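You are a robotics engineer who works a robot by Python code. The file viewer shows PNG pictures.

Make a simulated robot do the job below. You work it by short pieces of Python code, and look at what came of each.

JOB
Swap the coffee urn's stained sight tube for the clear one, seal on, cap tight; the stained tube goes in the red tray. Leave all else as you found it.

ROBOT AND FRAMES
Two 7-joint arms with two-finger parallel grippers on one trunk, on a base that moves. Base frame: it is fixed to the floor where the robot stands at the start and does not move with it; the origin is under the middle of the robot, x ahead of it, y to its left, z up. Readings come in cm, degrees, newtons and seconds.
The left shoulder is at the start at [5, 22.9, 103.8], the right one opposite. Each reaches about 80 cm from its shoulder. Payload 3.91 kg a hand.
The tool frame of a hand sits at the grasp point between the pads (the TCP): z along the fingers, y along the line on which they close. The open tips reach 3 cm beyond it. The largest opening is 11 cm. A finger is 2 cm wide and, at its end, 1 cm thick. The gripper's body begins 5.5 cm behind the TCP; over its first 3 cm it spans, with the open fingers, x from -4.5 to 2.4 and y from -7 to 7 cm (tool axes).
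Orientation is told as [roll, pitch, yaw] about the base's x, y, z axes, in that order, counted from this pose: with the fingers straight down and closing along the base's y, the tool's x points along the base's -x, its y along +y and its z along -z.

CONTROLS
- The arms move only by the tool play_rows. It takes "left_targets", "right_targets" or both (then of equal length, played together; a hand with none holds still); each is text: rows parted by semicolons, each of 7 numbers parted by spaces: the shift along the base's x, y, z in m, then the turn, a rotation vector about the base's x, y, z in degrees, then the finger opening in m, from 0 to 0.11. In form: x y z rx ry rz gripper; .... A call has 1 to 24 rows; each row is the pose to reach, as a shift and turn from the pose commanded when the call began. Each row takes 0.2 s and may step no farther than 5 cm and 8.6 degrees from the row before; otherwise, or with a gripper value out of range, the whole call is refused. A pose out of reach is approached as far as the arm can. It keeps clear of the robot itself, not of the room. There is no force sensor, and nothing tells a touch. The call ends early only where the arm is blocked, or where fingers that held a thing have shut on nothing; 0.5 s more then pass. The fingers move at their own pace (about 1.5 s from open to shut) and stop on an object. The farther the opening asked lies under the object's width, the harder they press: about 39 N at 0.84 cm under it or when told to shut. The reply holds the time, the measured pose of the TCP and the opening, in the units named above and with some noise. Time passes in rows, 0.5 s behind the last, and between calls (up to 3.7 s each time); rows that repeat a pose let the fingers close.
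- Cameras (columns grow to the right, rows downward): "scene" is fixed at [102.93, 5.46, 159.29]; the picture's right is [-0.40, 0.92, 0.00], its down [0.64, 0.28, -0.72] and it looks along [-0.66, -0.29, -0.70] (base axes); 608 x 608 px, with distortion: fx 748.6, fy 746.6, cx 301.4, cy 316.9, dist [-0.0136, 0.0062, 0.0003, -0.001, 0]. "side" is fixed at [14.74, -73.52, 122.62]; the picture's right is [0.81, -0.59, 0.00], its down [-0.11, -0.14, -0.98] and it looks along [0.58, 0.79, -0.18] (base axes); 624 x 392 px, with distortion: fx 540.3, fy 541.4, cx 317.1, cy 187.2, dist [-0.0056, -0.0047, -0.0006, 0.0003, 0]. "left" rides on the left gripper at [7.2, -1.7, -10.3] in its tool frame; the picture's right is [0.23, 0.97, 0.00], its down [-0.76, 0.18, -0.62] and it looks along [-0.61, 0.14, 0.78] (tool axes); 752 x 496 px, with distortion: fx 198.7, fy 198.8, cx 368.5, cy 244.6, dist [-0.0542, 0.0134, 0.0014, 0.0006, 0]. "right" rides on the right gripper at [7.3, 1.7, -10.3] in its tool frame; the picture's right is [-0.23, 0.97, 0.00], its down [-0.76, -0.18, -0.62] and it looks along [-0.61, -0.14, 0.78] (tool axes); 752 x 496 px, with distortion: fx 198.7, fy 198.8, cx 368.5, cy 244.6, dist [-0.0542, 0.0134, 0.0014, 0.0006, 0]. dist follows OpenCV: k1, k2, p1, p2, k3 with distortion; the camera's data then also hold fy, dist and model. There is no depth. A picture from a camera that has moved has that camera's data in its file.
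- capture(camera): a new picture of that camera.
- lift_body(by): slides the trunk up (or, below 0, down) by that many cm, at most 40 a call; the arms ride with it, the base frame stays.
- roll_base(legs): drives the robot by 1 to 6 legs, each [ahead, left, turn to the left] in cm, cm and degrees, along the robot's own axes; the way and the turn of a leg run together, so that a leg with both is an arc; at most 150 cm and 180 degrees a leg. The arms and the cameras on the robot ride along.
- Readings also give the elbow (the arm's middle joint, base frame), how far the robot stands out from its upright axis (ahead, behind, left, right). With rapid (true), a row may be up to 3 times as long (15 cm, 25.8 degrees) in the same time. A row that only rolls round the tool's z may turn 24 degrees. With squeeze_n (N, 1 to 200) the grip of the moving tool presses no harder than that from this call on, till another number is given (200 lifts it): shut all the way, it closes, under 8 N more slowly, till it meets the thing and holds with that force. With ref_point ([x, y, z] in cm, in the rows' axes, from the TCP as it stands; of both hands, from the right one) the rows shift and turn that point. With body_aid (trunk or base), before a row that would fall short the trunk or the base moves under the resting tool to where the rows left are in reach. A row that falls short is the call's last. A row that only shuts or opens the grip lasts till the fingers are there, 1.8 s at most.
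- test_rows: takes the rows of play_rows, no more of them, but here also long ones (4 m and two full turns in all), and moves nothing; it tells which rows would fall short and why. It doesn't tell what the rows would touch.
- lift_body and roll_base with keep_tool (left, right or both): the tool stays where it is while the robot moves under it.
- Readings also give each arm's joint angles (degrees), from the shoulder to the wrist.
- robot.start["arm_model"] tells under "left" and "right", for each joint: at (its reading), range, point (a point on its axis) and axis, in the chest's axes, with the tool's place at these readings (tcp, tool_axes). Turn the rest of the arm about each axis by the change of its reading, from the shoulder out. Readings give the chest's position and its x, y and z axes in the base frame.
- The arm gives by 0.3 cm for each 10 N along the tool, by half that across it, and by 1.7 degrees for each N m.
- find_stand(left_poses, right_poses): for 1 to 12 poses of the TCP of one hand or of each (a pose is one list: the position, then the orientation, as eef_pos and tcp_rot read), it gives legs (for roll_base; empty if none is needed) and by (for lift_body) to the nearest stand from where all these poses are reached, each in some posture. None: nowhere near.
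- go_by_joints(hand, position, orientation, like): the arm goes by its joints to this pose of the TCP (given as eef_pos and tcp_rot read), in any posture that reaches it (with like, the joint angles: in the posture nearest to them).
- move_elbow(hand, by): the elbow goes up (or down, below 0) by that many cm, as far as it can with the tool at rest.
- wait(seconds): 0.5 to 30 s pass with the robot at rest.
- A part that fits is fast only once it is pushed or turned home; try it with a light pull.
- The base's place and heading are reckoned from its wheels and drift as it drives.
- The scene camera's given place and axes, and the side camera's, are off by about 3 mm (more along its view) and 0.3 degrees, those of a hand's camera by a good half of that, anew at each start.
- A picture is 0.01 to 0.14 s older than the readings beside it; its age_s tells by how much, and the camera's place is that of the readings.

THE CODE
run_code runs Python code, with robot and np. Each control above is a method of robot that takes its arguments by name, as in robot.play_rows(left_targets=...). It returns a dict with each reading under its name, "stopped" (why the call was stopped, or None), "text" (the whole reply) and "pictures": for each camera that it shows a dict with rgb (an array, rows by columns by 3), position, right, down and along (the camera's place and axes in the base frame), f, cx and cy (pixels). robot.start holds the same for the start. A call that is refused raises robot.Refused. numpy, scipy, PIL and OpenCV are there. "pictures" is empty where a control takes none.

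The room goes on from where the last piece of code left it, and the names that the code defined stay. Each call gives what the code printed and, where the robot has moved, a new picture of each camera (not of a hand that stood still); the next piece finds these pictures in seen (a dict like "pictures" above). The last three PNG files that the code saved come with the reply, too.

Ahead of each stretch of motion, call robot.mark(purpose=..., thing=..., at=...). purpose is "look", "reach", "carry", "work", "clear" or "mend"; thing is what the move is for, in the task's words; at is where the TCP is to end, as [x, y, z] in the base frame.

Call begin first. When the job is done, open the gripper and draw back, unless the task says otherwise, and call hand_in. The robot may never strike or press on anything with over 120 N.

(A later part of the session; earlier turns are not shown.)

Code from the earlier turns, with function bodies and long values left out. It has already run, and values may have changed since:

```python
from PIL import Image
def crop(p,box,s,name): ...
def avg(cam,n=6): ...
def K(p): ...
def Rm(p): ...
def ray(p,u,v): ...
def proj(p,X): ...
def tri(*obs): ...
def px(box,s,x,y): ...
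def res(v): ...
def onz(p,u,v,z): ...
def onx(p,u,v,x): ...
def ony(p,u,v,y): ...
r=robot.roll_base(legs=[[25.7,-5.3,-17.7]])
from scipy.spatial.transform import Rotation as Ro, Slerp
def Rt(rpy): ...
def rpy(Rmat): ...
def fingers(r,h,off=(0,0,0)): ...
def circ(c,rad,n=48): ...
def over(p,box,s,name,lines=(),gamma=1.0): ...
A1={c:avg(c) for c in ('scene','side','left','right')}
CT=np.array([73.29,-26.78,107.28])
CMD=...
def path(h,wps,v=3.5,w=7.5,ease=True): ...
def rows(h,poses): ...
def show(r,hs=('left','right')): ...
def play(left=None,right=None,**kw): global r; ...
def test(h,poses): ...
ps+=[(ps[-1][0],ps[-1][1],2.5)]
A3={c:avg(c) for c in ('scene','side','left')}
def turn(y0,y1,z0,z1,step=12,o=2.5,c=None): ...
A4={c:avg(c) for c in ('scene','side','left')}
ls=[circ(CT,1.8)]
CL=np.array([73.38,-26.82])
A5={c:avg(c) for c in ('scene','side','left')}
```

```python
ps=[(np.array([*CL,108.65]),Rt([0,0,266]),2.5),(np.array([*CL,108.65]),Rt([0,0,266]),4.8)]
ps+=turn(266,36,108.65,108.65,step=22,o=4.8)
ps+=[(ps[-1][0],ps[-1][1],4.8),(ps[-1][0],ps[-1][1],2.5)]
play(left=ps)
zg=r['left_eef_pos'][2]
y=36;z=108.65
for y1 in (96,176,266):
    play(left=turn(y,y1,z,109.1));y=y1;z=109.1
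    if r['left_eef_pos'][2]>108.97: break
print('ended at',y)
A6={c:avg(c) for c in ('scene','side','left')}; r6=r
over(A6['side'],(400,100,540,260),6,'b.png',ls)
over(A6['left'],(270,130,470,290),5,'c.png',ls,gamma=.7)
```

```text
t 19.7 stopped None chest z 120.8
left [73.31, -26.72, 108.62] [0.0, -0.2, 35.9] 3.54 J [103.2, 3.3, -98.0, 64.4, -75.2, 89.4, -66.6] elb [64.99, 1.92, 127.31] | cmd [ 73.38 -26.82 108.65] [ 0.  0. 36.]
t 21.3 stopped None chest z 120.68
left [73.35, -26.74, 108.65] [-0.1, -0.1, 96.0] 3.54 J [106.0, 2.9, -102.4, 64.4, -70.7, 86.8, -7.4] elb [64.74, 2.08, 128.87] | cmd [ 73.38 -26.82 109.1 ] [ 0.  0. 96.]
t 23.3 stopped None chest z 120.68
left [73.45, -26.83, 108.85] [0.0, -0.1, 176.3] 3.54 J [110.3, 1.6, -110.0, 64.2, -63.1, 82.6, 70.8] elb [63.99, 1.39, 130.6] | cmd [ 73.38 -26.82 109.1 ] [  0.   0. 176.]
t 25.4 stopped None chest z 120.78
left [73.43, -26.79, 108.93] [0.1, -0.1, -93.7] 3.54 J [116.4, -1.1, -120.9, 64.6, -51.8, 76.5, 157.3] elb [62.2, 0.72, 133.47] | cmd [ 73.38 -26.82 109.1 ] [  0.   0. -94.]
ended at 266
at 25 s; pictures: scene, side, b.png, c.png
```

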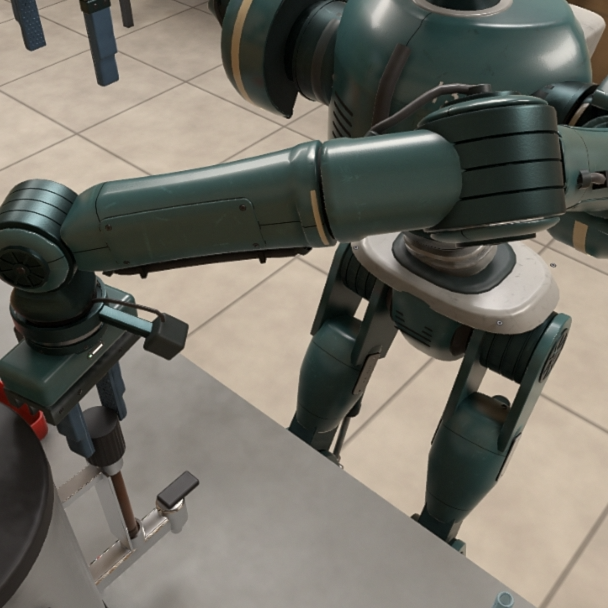

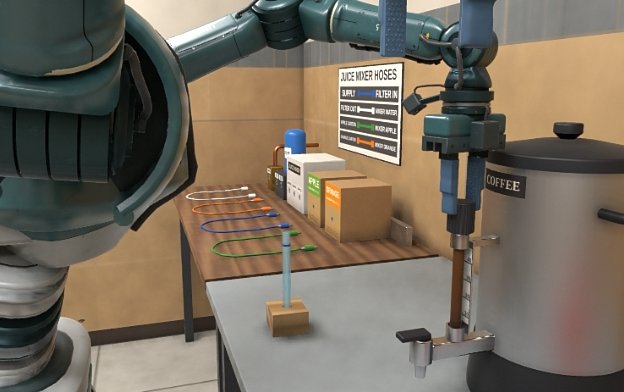

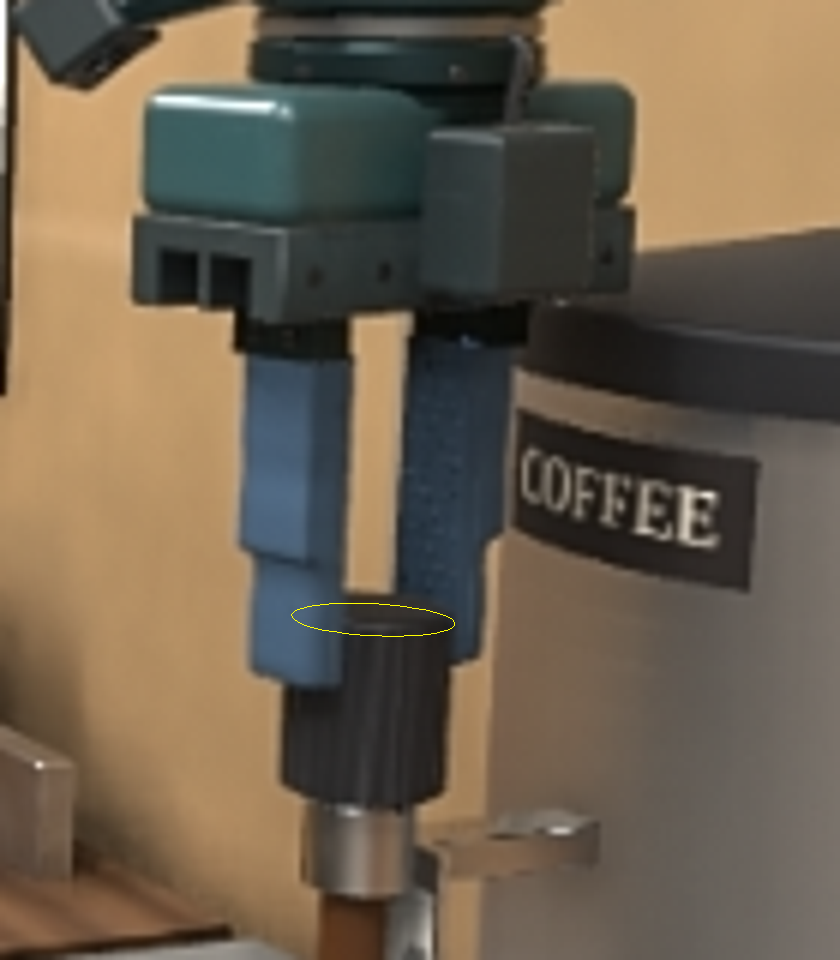

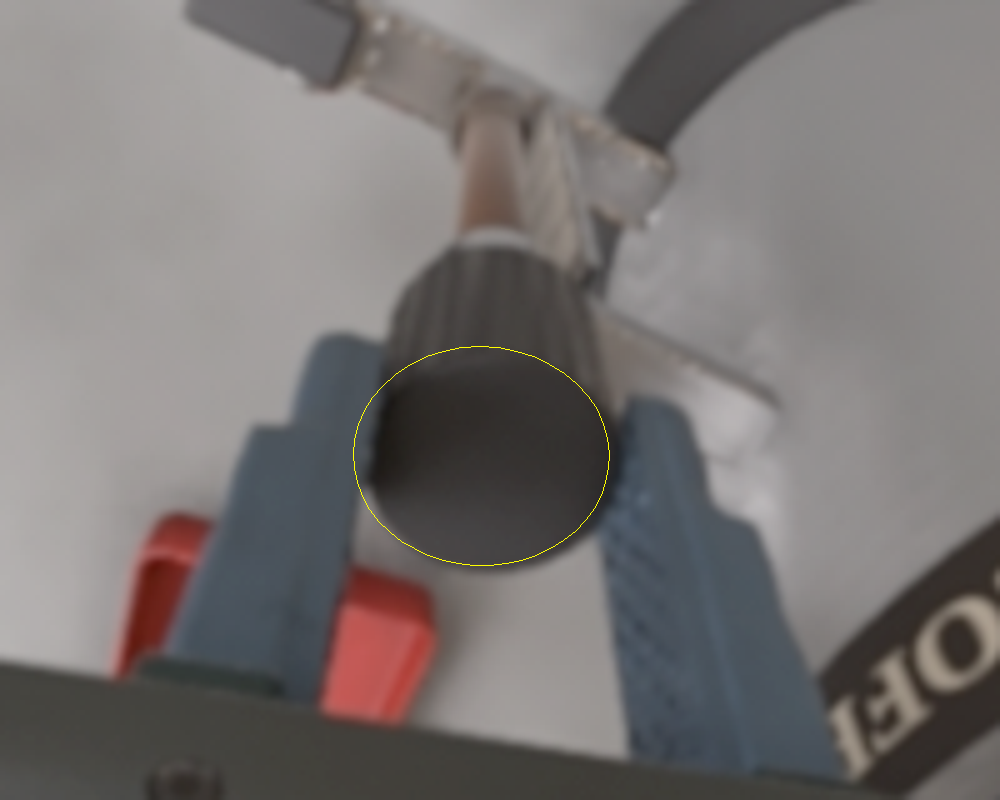

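```python
play(left=path('left',[([*CL,109.5],None,None)]))
A7={c:avg(c) for c in ('side','left')}
for a in (A3,A4,A5,A6,A7): print(a['left']['position'].round(2))
over(A7['side'],(400,100,540,260),6,'b.png',ls)
```

```text
t 25.8 stopped None chest z 120.84
left [73.44, -26.8, 108.93] [0.0, 0.0, -93.7] 3.54 J [116.5, -1.1, -120.9, 64.8, -51.8, 76.5, 157.4] elb [61.95, 0.69, 133.5] | cmd [ 73.38 -26.82 109.5 ] [  0.   0. -94.]
[ 68.39 -21.24 118.83]
[ 76.37 -33.64 118.96]
[ 72.35 -19.37 119.05]
[ 72.24 -19.36 119.17]
[ 72.25 -19.37 119.18]
at 26 s; pictures: scene, side, b.png
```

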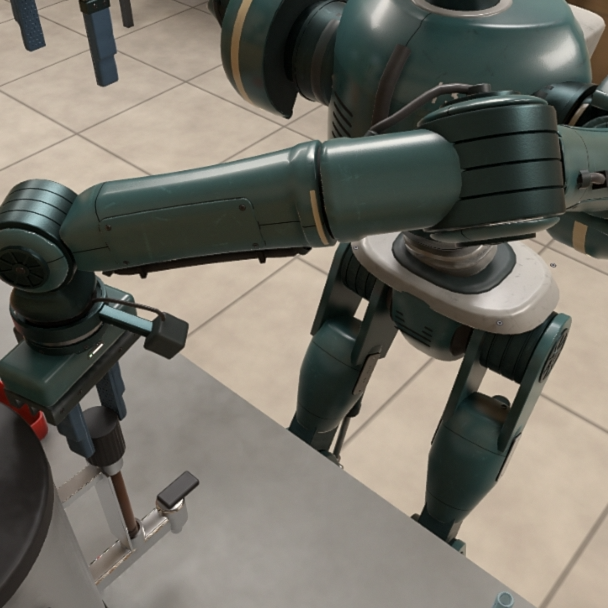

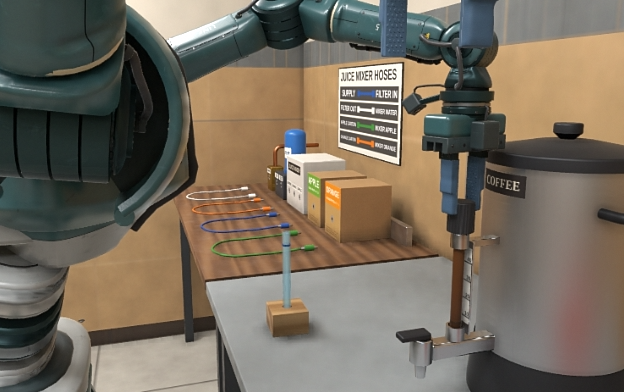

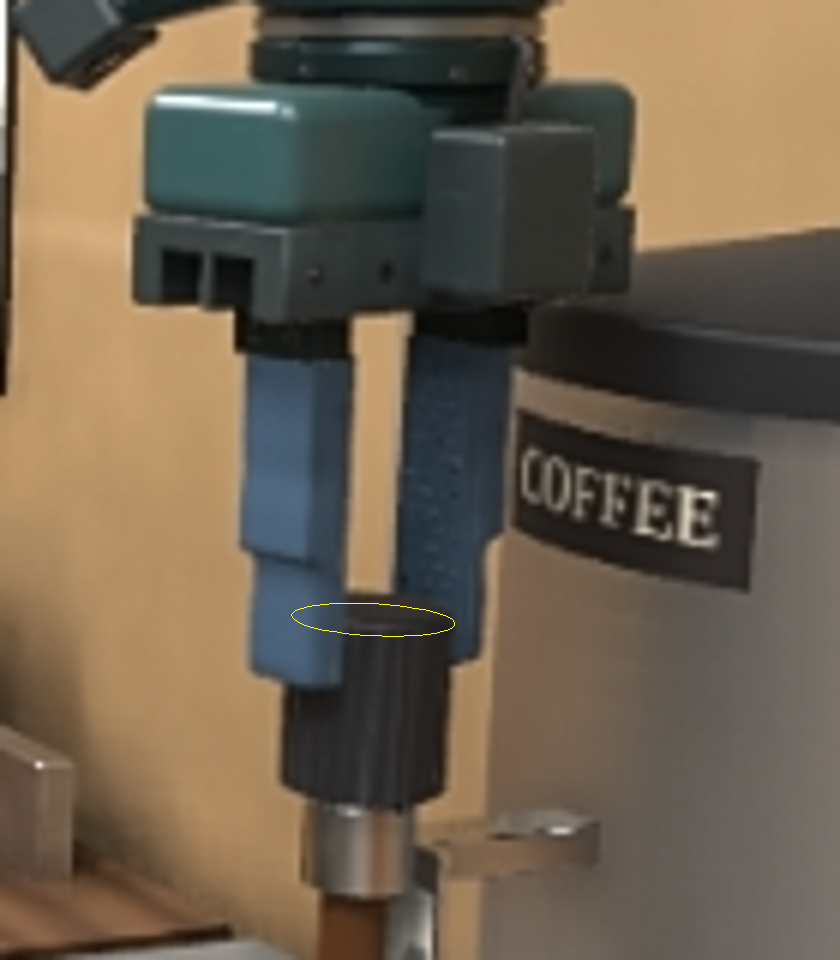

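```python
def regrip(yfrom,yto,zrel,zg):
    ps=[(np.array([*CL,zrel]),Rt([0,0,yfrom]),2.5),(np.array([*CL,zrel]),Rt([0,0,yfrom]),4.8)]
    ps+=turn(yfrom,yto,zrel,zg,step=22,o=4.8)
    ps+=[(ps[-1][0],ps[-1][1],4.8),(ps[-1][0],ps[-1][1],2.5)]
    return play(left=ps)
def camz(n=8): return np.mean([robot.capture(camera='left')['pictures']['left']['position'][2] for i in range(n)])-10.30
regrip(266,-58,108.95,108.7)
print(camz())
y=-58;z=108.7
for y1,z1 in ((118,109.25),(266,109.35)):
    play(left=turn(y,y1,z,z1,step=15));y=y1;z=z1
    zz=camz();print(zz)
    if zz>z1-.15: break
print('ended at',y)
A8={c:avg(c) for c in ('side','left')}
over(A8['side'],(400,100,540,260),6,'b.png',ls)
```

```text
t 30.8 stopped None chest z 120.74
left [73.41, -26.8, 108.89] [0.0, 0.1, -58.2] 3.57 J [100.2, 3.6, -92.7, 64.2, -79.9, 92.7, -160.2] elb [65.24, 2.03, 126.06] | cmd [ 73.38 -26.82 108.7 ] [  0.   0. -58.]
108.83
t 33.8 stopped None chest z 120.65
left [73.37, -26.88, 108.89] [-0.1, 0.2, 118.4] 3.57 J [107.0, 2.8, -103.9, 64.6, -69.3, 85.8, 14.8] elb [64.45, 1.84, 129.3] | cmd [ 73.38 -26.82 109.25] [  0.   0. 118.]
109.02
t 36.3 stopped None chest z 120.65
left [73.42, -26.83, 108.94] [-0.2, 0.1, -93.9] 3.57 J [116.4, -1.3, -120.9, 64.3, -51.7, 77.0, 157.0] elb [62.2, 0.69, 133.76] | cmd [ 73.38 -26.82 109.35] [  0.   0. -94.]
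109.0
ended at 266
at 36 s; pictures: scene, side, b.png
```

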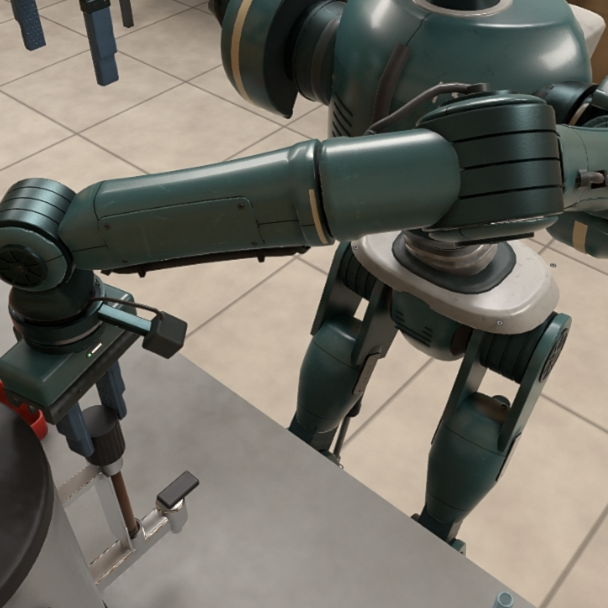

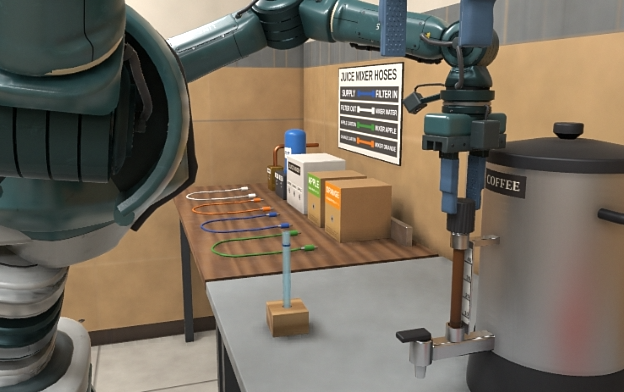

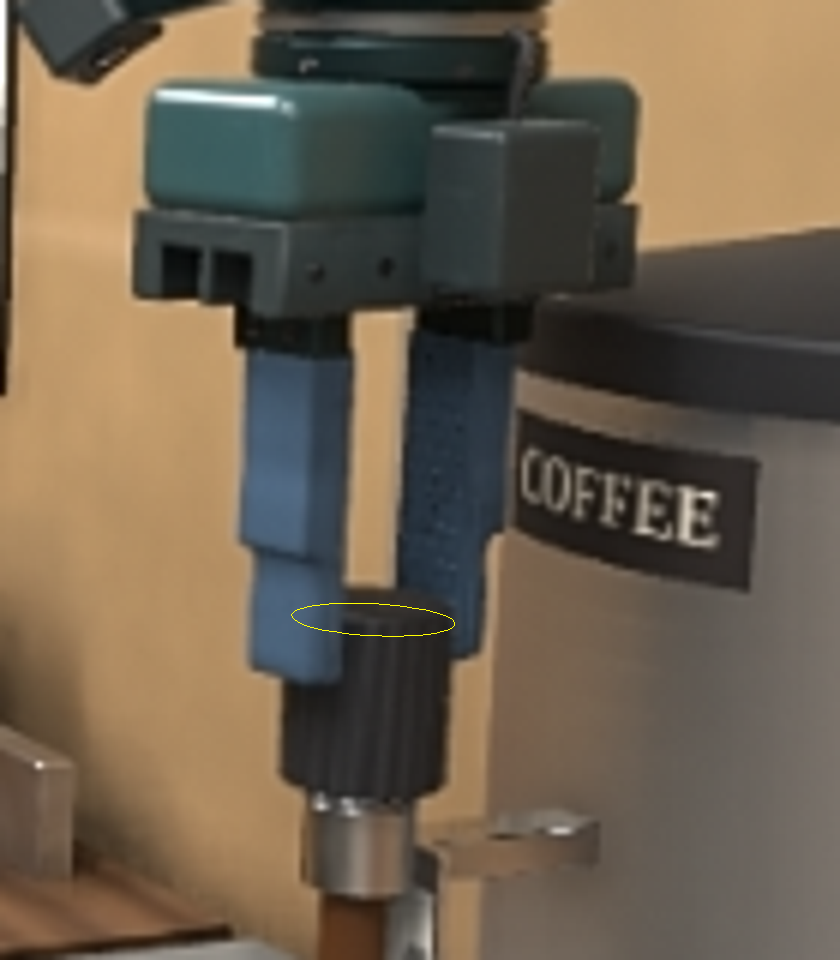

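```python
regrip(266,-58,109.0,108.8)
print(camz())
y=-58;z=108.8
for y1,z1 in ((160,109.45),(266,109.5)):
    play(left=turn(y,y1,z,z1,step=18));y=y1;z=z1
    zz=camz();print(zz)
    if zz>z1-.18: break
print('ended at',y)
A9={c:avg(c) for c in ('side','left')}
over(A9['side'],(400,100,540,260),6,'b.png',ls)
```

```text
t 41.3 stopped None chest z 120.73
left [73.37, -26.68, 108.85] [0.0, -0.1, -58.1] 3.58 J [100.4, 3.9, -93.0, 64.7, -79.6, 92.2, -160.0] elb [65.25, 1.88, 126.05] | cmd [ 73.38 -26.82 108.8 ] [  0.   0. -58.]
108.79
t 44.7 stopped None chest z 120.76
left [73.25, -26.89, 109.61] [0.0, 0.0, 159.8] 3.58 J [109.5, 2.1, -107.1, 64.2, -65.4, 84.5, 55.2] elb [64.18, 1.61, 130.39] | cmd [ 73.38 -26.82 109.45] [  0.   0. 160.]
109.73
ended at 160
at 45 s; pictures: scene, left, side, b.png
```

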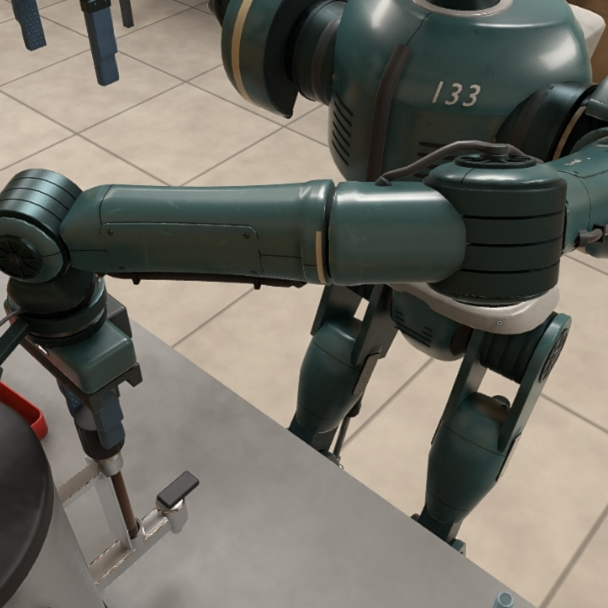

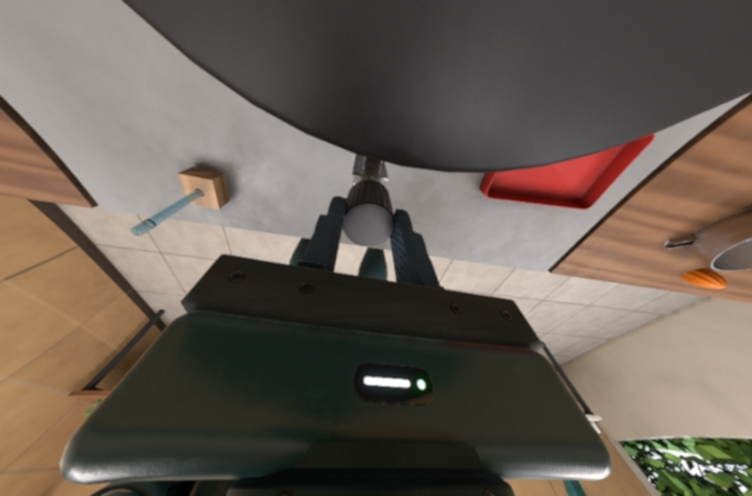

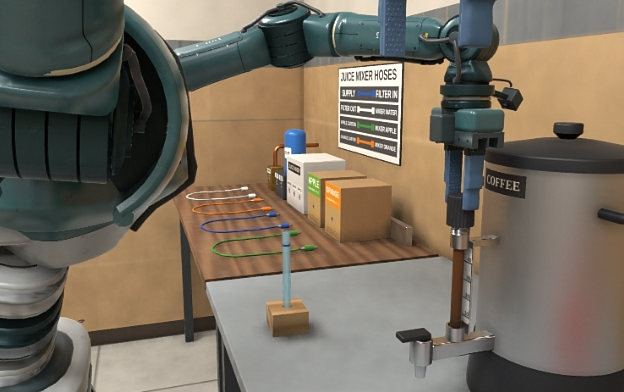

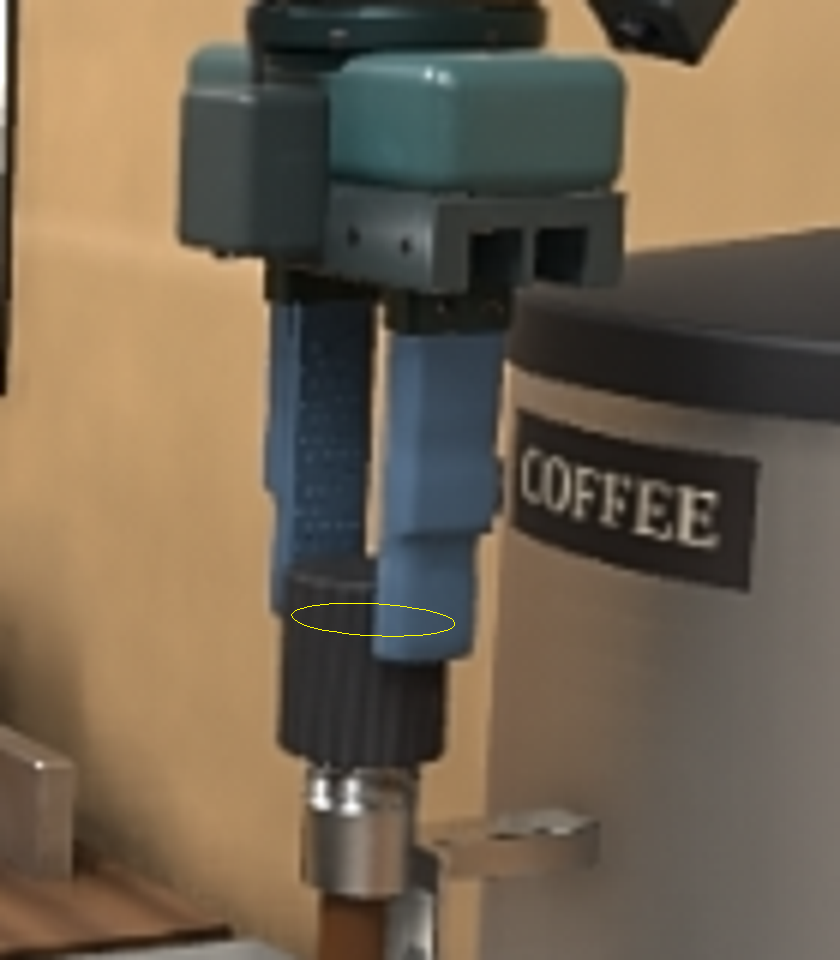

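```python
robot.mark(purpose="carry",thing="sight tube's cap",at=[*CL,115])
play(left=path('left',[([*CL,115.0],None,None)],v=1.2))
A10={c:avg(c,10) for c in ('scene','side','left')}
over(A10['scene'],(50,400,150,500),10,'a.png',gamma=.8)
over(A10['side'],(425,170,505,260),11,'b.png',gamma=.8)
over(A10['left'],(300,120,440,260),6,'c.png',gamma=.7)
```

```text
t 46.2 stopped None chest z 120.75
left [73.42, -26.81, 115.05] [0.0, 0.1, 159.7] 3.58 J [113.7, 1.0, -104.2, 59.5, -62.9, 90.9, 52.8] elb [63.23, 1.32, 132.65] | cmd [ 73.38 -26.82 115.  ] [  0.   0. 160.]
at 46 s; pictures: scene, left, side, a.png, b.png, c.png
```

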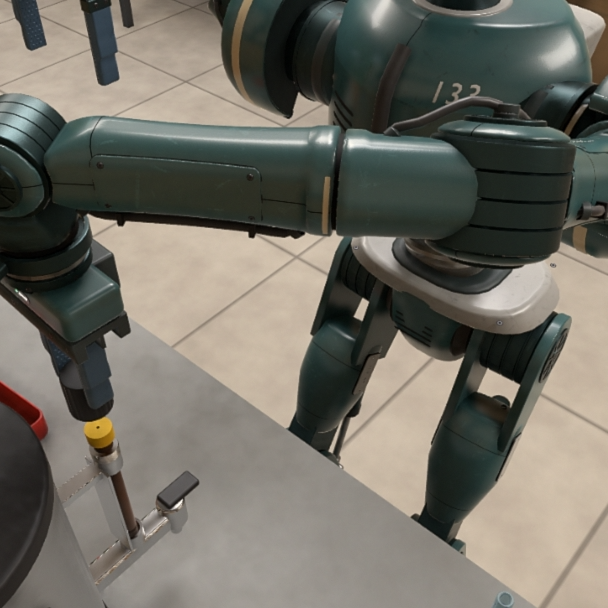

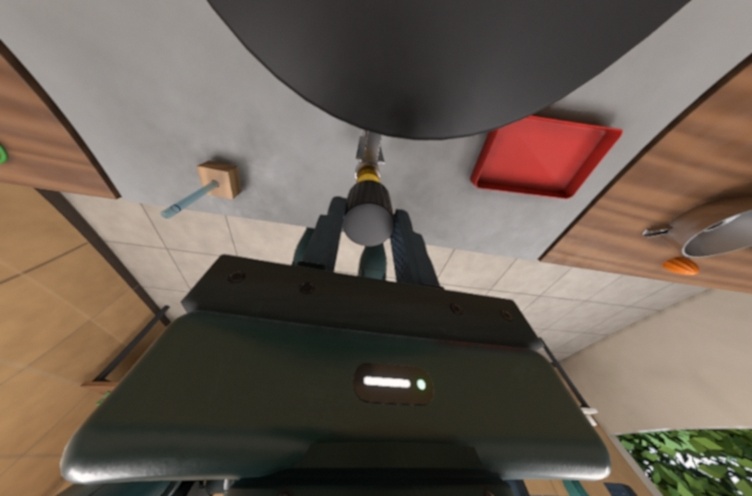

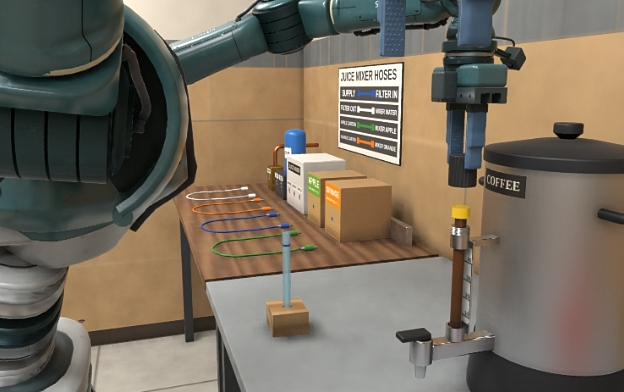

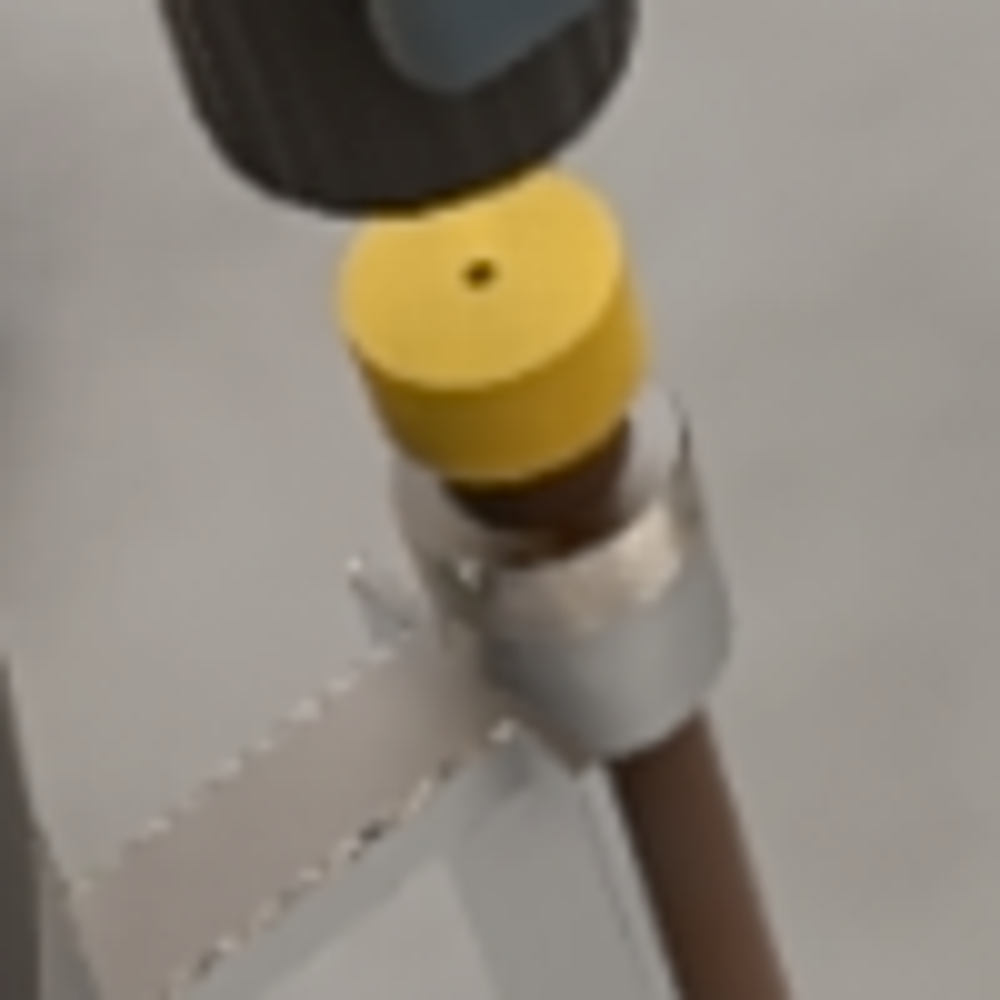

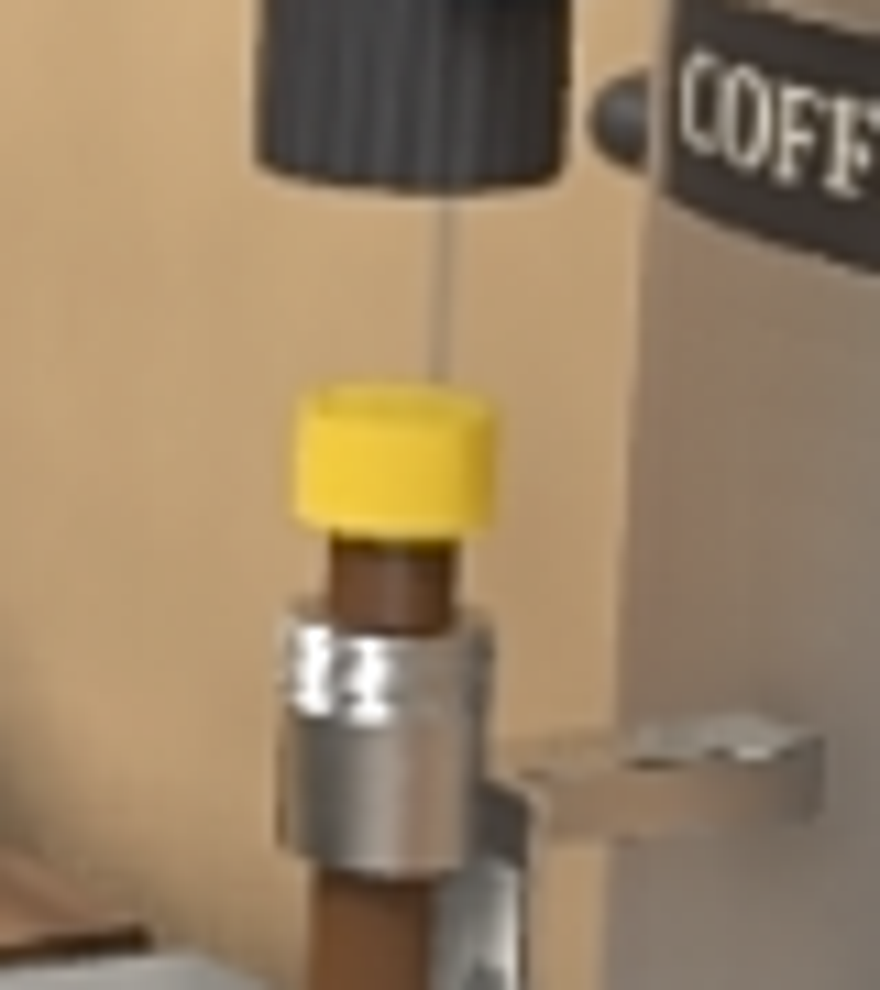

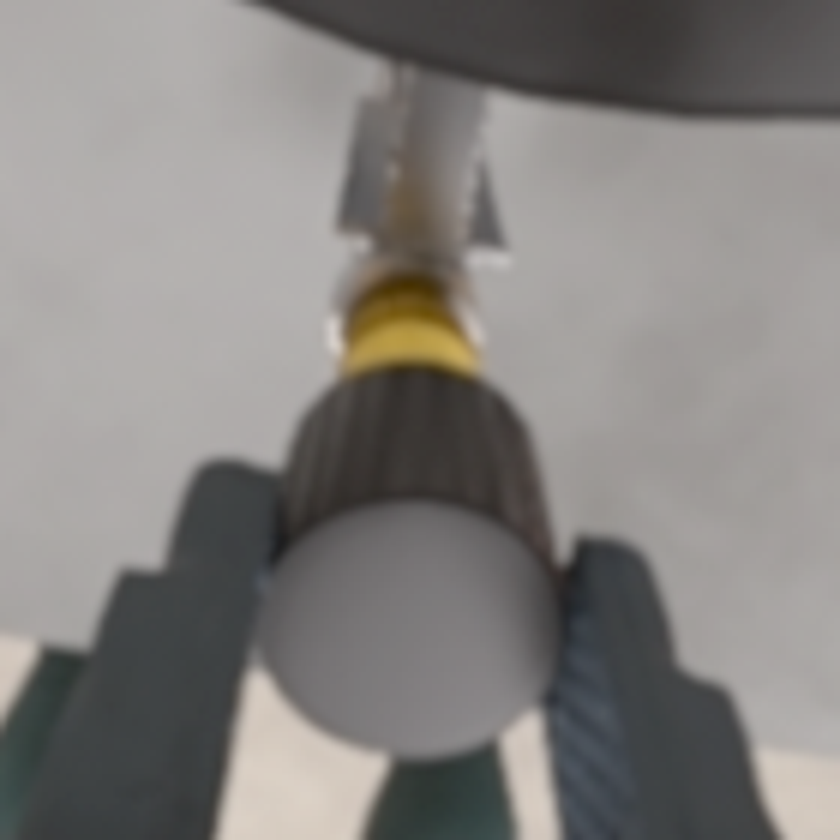

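```python
S,D=A10['scene'],A10['side']
bS=(50,400);bD=(425,170)
ST,e=tri((S,*px(bS,10,480,275)),(D,*px(bD,11,398,403)));print('seal top',ST,e)
for q in [(60,-5),(62,-8),(64,-6),(60,-10)]:
    print(q,proj(S,[*q,76.5]).round(),proj(S,[*q,81]).round(),proj(D,[*q,76.5]).round())
AX=np.array([73.27,-26.74])
ls=[circ(ST,1.2),circ(ST-[0,0,1.5],1.2),circ([*AX,103.95],1.25),circ([*AX,103.95],.85),circ([*AX,101.0],1.25),circ([*AX,89.5],1.25),circ([*AX,87.7],1.25)]
over(S,(60,400,180,570),6,'a.png',ls,gamma=.8)
over(D,(425,195,505,355),7,'b.png',ls,gamma=.8)
ims=[over(A10['left'],(150,140,260,230),5,None),over(A1['left'],(430,80,540,170),5,None),over(A1['right'],(560,40,670,130),5,None),over(D,(235,260,345,350),5,None)]
def grid(ims,name,nc=2):
    w=max(i.width for i in ims);h=max(i.height for i in ims);g=Image.new('RGB',(w*nc,h*((len(ims)+nc-1)//nc)))
    for k,i in enumerate(ims): g.paste(i,((k%nc)*w,(k//nc)*h))
    g.save(name)
grid(ims,'c.png')
```

```text
seal top [ 73.3  -26.73 106.79] [0.07, 0.07]
(60, -5) [[364. 558.]] [[367. 539.]] [[294. 373.]]
(62, -8) [[335. 563.]] [[336. 544.]] [[314. 377.]]
(64, -6) [[344. 585.]] [[346. 566.]] [[317. 369.]]
(60, -10) [[326. 543.]] [[326. 524.]] [[312. 387.]]
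at 46 s; pictures: a.png, b.png, c.png
```

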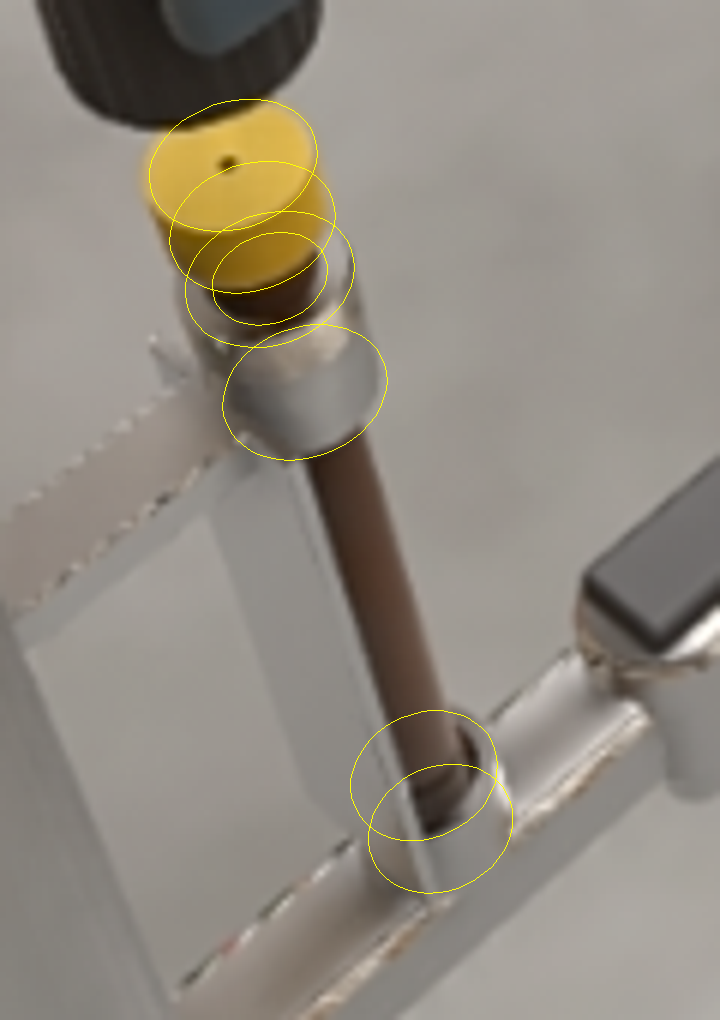

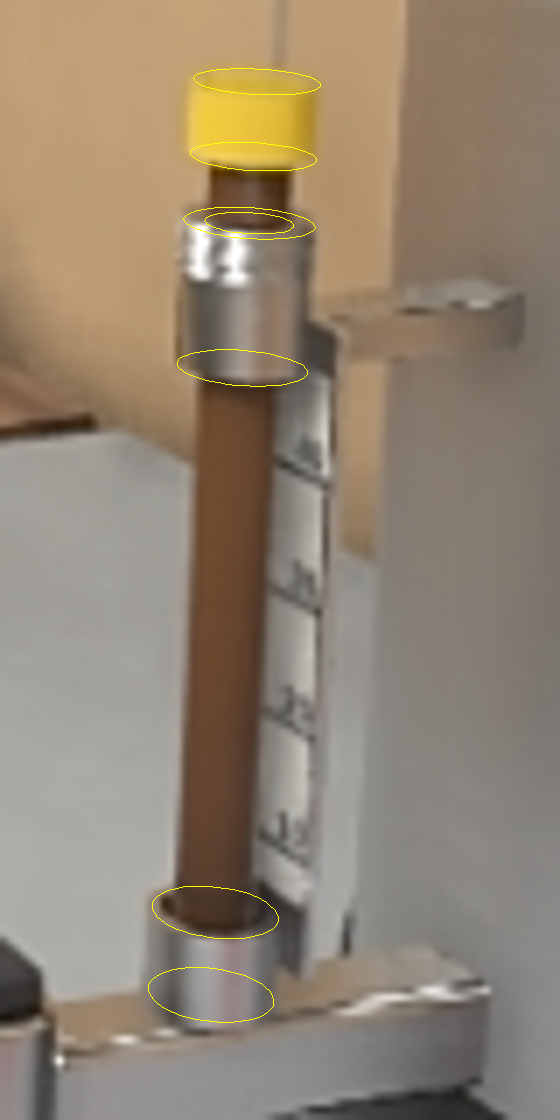

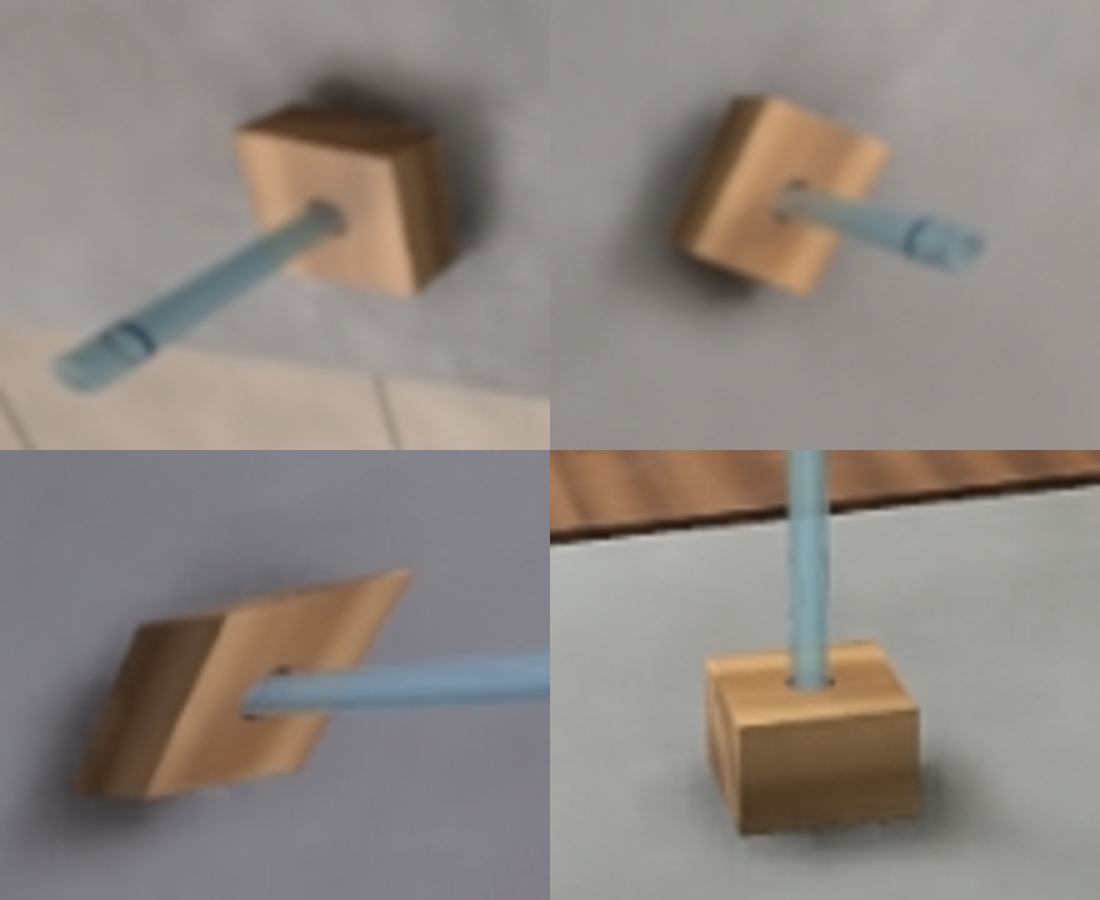

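```python
def g0(x,y): return (A10['left'],*px((150,140),5,x,y))
def g1(x,y): return (A1['left'],*px((430,80),5,x-550,y))
def g2(x,y): return (A1['right'],*px((560,40),5,x,y-450))
def g3(x,y): return (D,*px((235,260),5,x-550,y-450))
print('near-right bot',tri(g0(458,250),g1(737,99),g2(138,627),g3(742,836)))
print('far-right bot',tri(g0(434,130),g1(674,238),g2(76,791),g3(919,816)))
print('near-right top',tri(g0(415,295),g1(776,96),g2(228,613),g3(740,726)))
print('far-right top',tri(g0(391,158),g1(693,248),g2(146,798),g3(919,709)))
print('hole',tri(g0(324,218),g1(793,203),g2(268,693),g3(811,683)))
print('top',tri(g0(80,372),g1(965,245),(S,*px((470,568),12,425,370)),(D,240+323/7-.5,210+152/7-.5)))
CP=np.array([62,-8.])
ps=path('left',[([66,-15,110],None,None),([*CP,95],None,None),([*CP,83.5],None,None)])
test('left',ps)
```

```text
near-right bot (array([64.58,  8.45, 76.09]), [0.11, 0.25, 0.37, 0.45])
far-right bot (array([70.86,  6.15, 76.26]), [0.17, 0.17, 0.34, 0.12])
near-right top (array([64.32,  8.32, 80.72]), [0.1, 0.24, 0.42, 0.29])
far-right top (array([70.74,  5.74, 80.76]), [0.17, 0.18, 0.23, 0.25])
hole (array([68.77, 10.31, 80.79]), [0.28, 0.32, 0.38, 0.2])
top (array([68.72, 10.11, 95.87]), [0.17, 0.16, 0.05, 0.32])
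every row is in reach
at 46 s; pictures: scene, side
```

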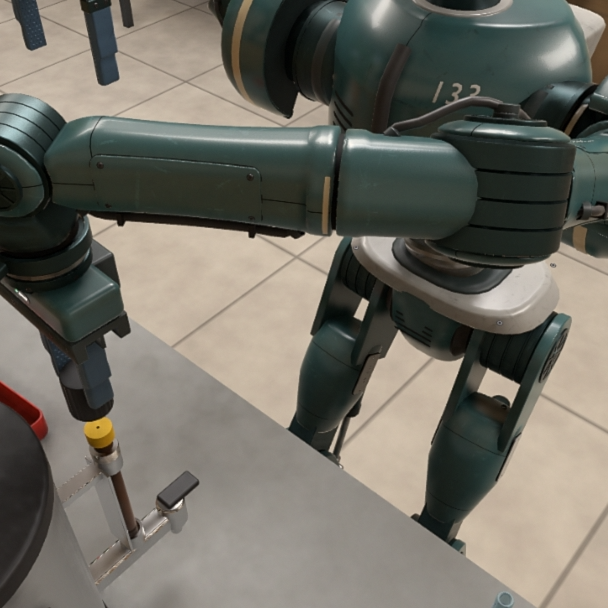

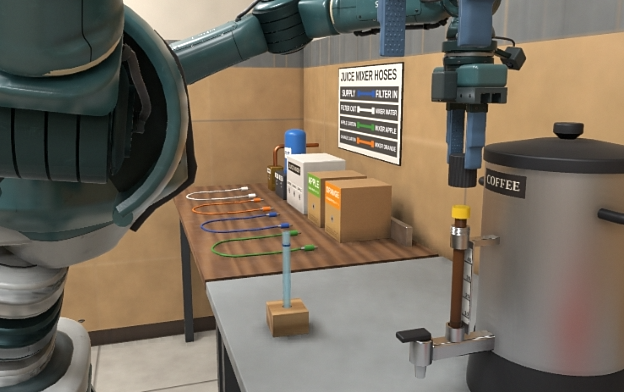

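```python
def bez(h,ctrl,R1=None,o1=None,v=4.0,w=7.5,rspan=(0,1),ospan=(0,1),start=None,ease=(True,True)):
    """smooth Bezier path from the commanded pose; turn and opening change on the way"""
    p0,Ra,oa=CMD[h] if start is None else start
    Pn=np.array([p0,*ctrl],float);R1=Ra if R1 is None else R1;o1=oa if o1 is None else o1
    t=np.linspace(0,1,600);from scipy.special import comb
    n=len(Pn)-1;X=sum(comb(n,k)*(t**k*(1-t)**(n-k))[:,None]*Pn[k] for k in range(n+1))
    ds=np.linalg.norm(np.diff(X,axis=0),axis=1);s=np.r_[0,np.cumsum(ds)];u=s/s[-1]
    fr=np.clip((u-rspan[0])/(rspan[1]-rspan[0]),0,1);fo=np.clip((u-ospan[0])/(ospan[1]-ospan[0]),0,1)
    if callable(R1): Rs=Ro.from_matrix([R1(f) for f in fr])
    else: Rs=Ro.from_rotvec(fr[:,None]*Ro.from_matrix(R1@Ra.T).as_rotvec())*Ro.from_matrix(Ra)
    da=np.degrees((Rs[1:]*Rs[:-1].inv()).magnitude())
    c=np.r_[0,np.cumsum(np.maximum(ds/v,da/w))]
    a=[.35,.7] if ease[0] else [];b=[.7,.35] if ease[1] else []
    m=max(0,int(np.ceil(c[-1]-sum(a)-sum(b))));wt=np.array(a+[1]*m+b)
    tt=np.interp(np.cumsum(wt)/wt.sum()*c[-1],c,t);sl=Slerp(t,Rs)
    return [(np.array([np.interp(k,t,X[:,j]) for j in range(3)]),sl(min(k,1)).as_matrix(),oa+(o1-oa)*np.interp(k,t,fo)) for k in tt]
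def then(ps,p=None,o=None,n=1):
    a=ps[-1];p=a[0] if p is None else np.array(p,float)
    return ps+[(a[0]+(p-a[0])*(k+1)/n,a[1],a[2] if o is None else o) for k in range(n)]
robot.mark(purpose="carry",thing="sight tube's cap",at=[*CP,81.6])
ps=bez('left',[[66,-15,115],[*CP,105],[*CP,83.0]])
ps=then(ps,[*CP,81.5],n=3)
play(left=ps);print(camz())
A11={c:avg(c) for c in ('scene','side','left')}
grid([over(A11['side'],(275,312,355,392),7,None),over(A11['scene'],(295,510,375,590),7,None),over(A11['left'],(310,150,430,270),4.6,None,gamma=.7)],'a.png',3)
```

```text
t 49.7 stopped None chest z 120.88
left [62.11, -7.89, 81.61] [0.1, 0.0, 160.2] 3.58 J [85.2, 30.1, -124.7, 110.3, -109.3, 57.3, 84.7] elb [66.68, 16.5, 117.07] | cmd [62.  -8.  81.5] [  0.   0. 160.]
81.69
at 50 s; pictures: scene, left, side, a.png
```

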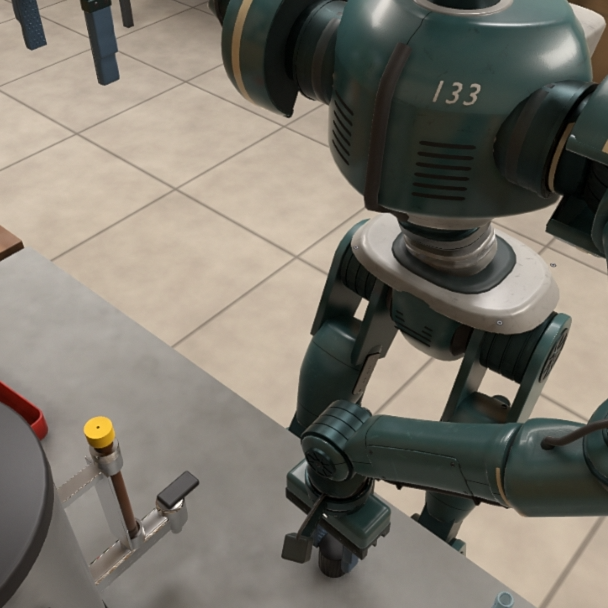

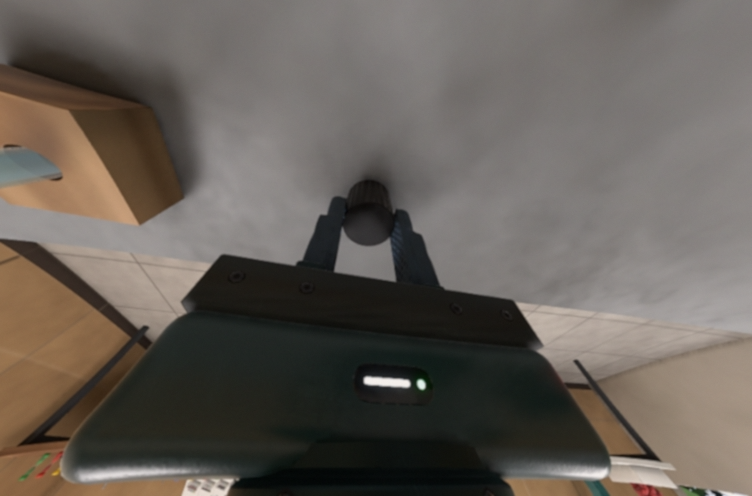

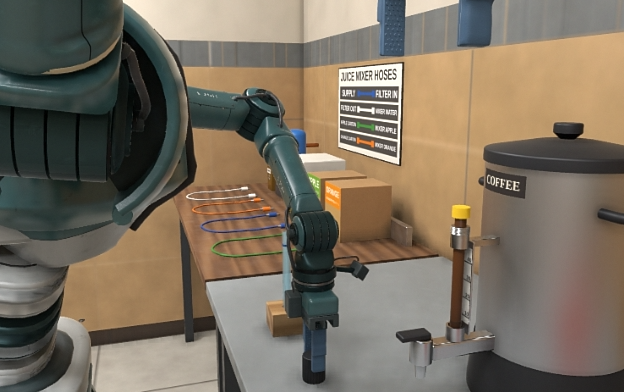

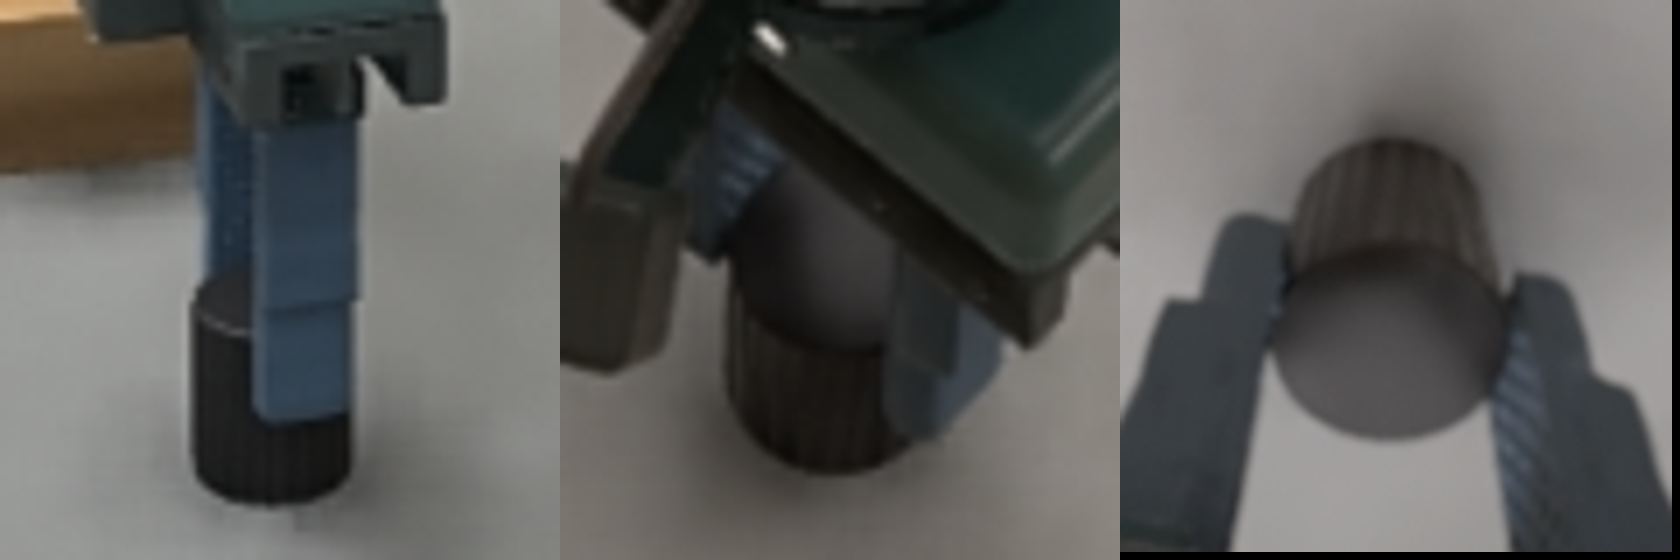

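```python
play(left=path('left',[([*CP,81.15],None,None)]));print(camz())
```

```text
t 50.1 stopped None chest z 120.89
left [62.11, -7.89, 81.6] [0.0, -0.1, 160.2] 3.58 J [85.1, 30.1, -124.7, 110.1, -109.1, 57.4, 84.6] elb [66.37, 16.66, 117.56] | cmd [62.   -8.   81.15] [  0.   0. 160.]
81.68
at 50 s; pictures: scene, side
```

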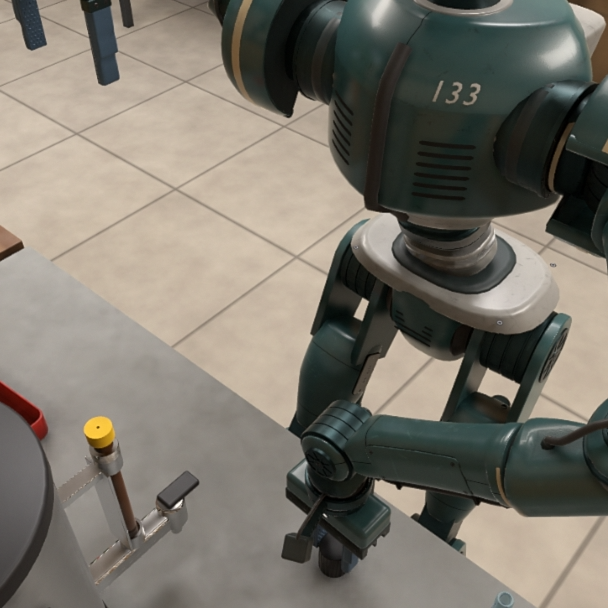

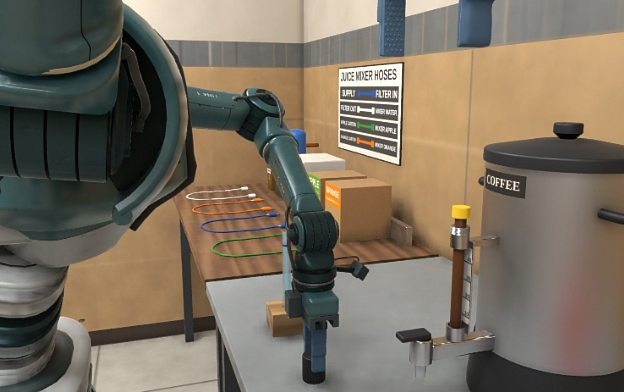

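```python
Rl=CMD['left'][1]
robot.mark(purpose="clear",thing="sight tube's cap",at=[*CP,81.55])
play(left=[(np.array([*CP,81.55]),Rl,2.5),(np.array([*CP,81.55]),Rl,5.2)])
A12={c:avg(c) for c in ('left',)}
robot.mark(purpose="reach",thing="seal",at=[*CL,108.15])
ps=bez('left',[[*CP,100],[*CP,118],[*CL,119],[*CL,111.0]],o1=4.2,ospan=(.3,.8),ease=(True,True))
ps=then(ps,[*CL,108.15],n=3)
print(np.round([p[0] for p in ps],1))
play(left=ps)
A13={c:avg(c) for c in ('scene','side','left')}
over(A13['scene'],(50,380,150,480),8,'a.png',gamma=.8)
over(A13['side'],(425,170,505,260),9,'b.png',gamma=.8)
T=np.array(r['left_eef_pos'])
over(A13['left'],(300,140,440,280),6,'c.png',[circ([T[0],T[1],106.7],1.2)]+fingers(r,'left'),gamma=.7)
```

```text
t 50.8 stopped None chest z 120.86
left [62.01, -7.88, 81.52] [0.0, -0.1, 160.2] 5.19 J [85.1, 30.2, -124.8, 110.3, -109.4, 57.4, 84.8] elb [66.53, 16.69, 117.32] | cmd [62.   -8.   81.55] [  0.   0. 160.]
[[ 62.   -8.   82.9]
 [ 62.   -8.   85.5]
 [ 62.1  -8.1  89.3]
 [ 62.2  -8.3  93.1]
 [ 62.4  -8.6  96.8]
 [ 62.8  -9.3 100.5]
 [ 63.3 -10.2 104.1]
 [ 64.2 -11.6 107.5]
 [ 65.3 -13.5 110.6]
 [ 66.8 -16.  113.1]
 [ 68.6 -18.9 114.7]
 [ 70.5 -22.1 115.2]
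 [ 72.4 -25.1 114.2]
 [ 73.3 -26.6 112.3]
 [ 73.4 -26.8 111. ]
 [ 73.4 -26.8 110. ]
 [ 73.4 -26.8 109.1]
 [ 73.4 -26.8 108.2]]
t 54.8 stopped None chest z 120.61
left [73.33, -26.88, 108.08] [0.1, 0.0, 160.2] 4.09 J [105.5, 3.0, -102.9, 65.1, -70.9, 85.9, 57.3] elb [64.34, 2.14, 128.54] | cmd [ 73.38 -26.82 108.15] [  0.   0. 160.]
at 55 s; pictures: scene, left, side, a.png, b.png, c.png
```

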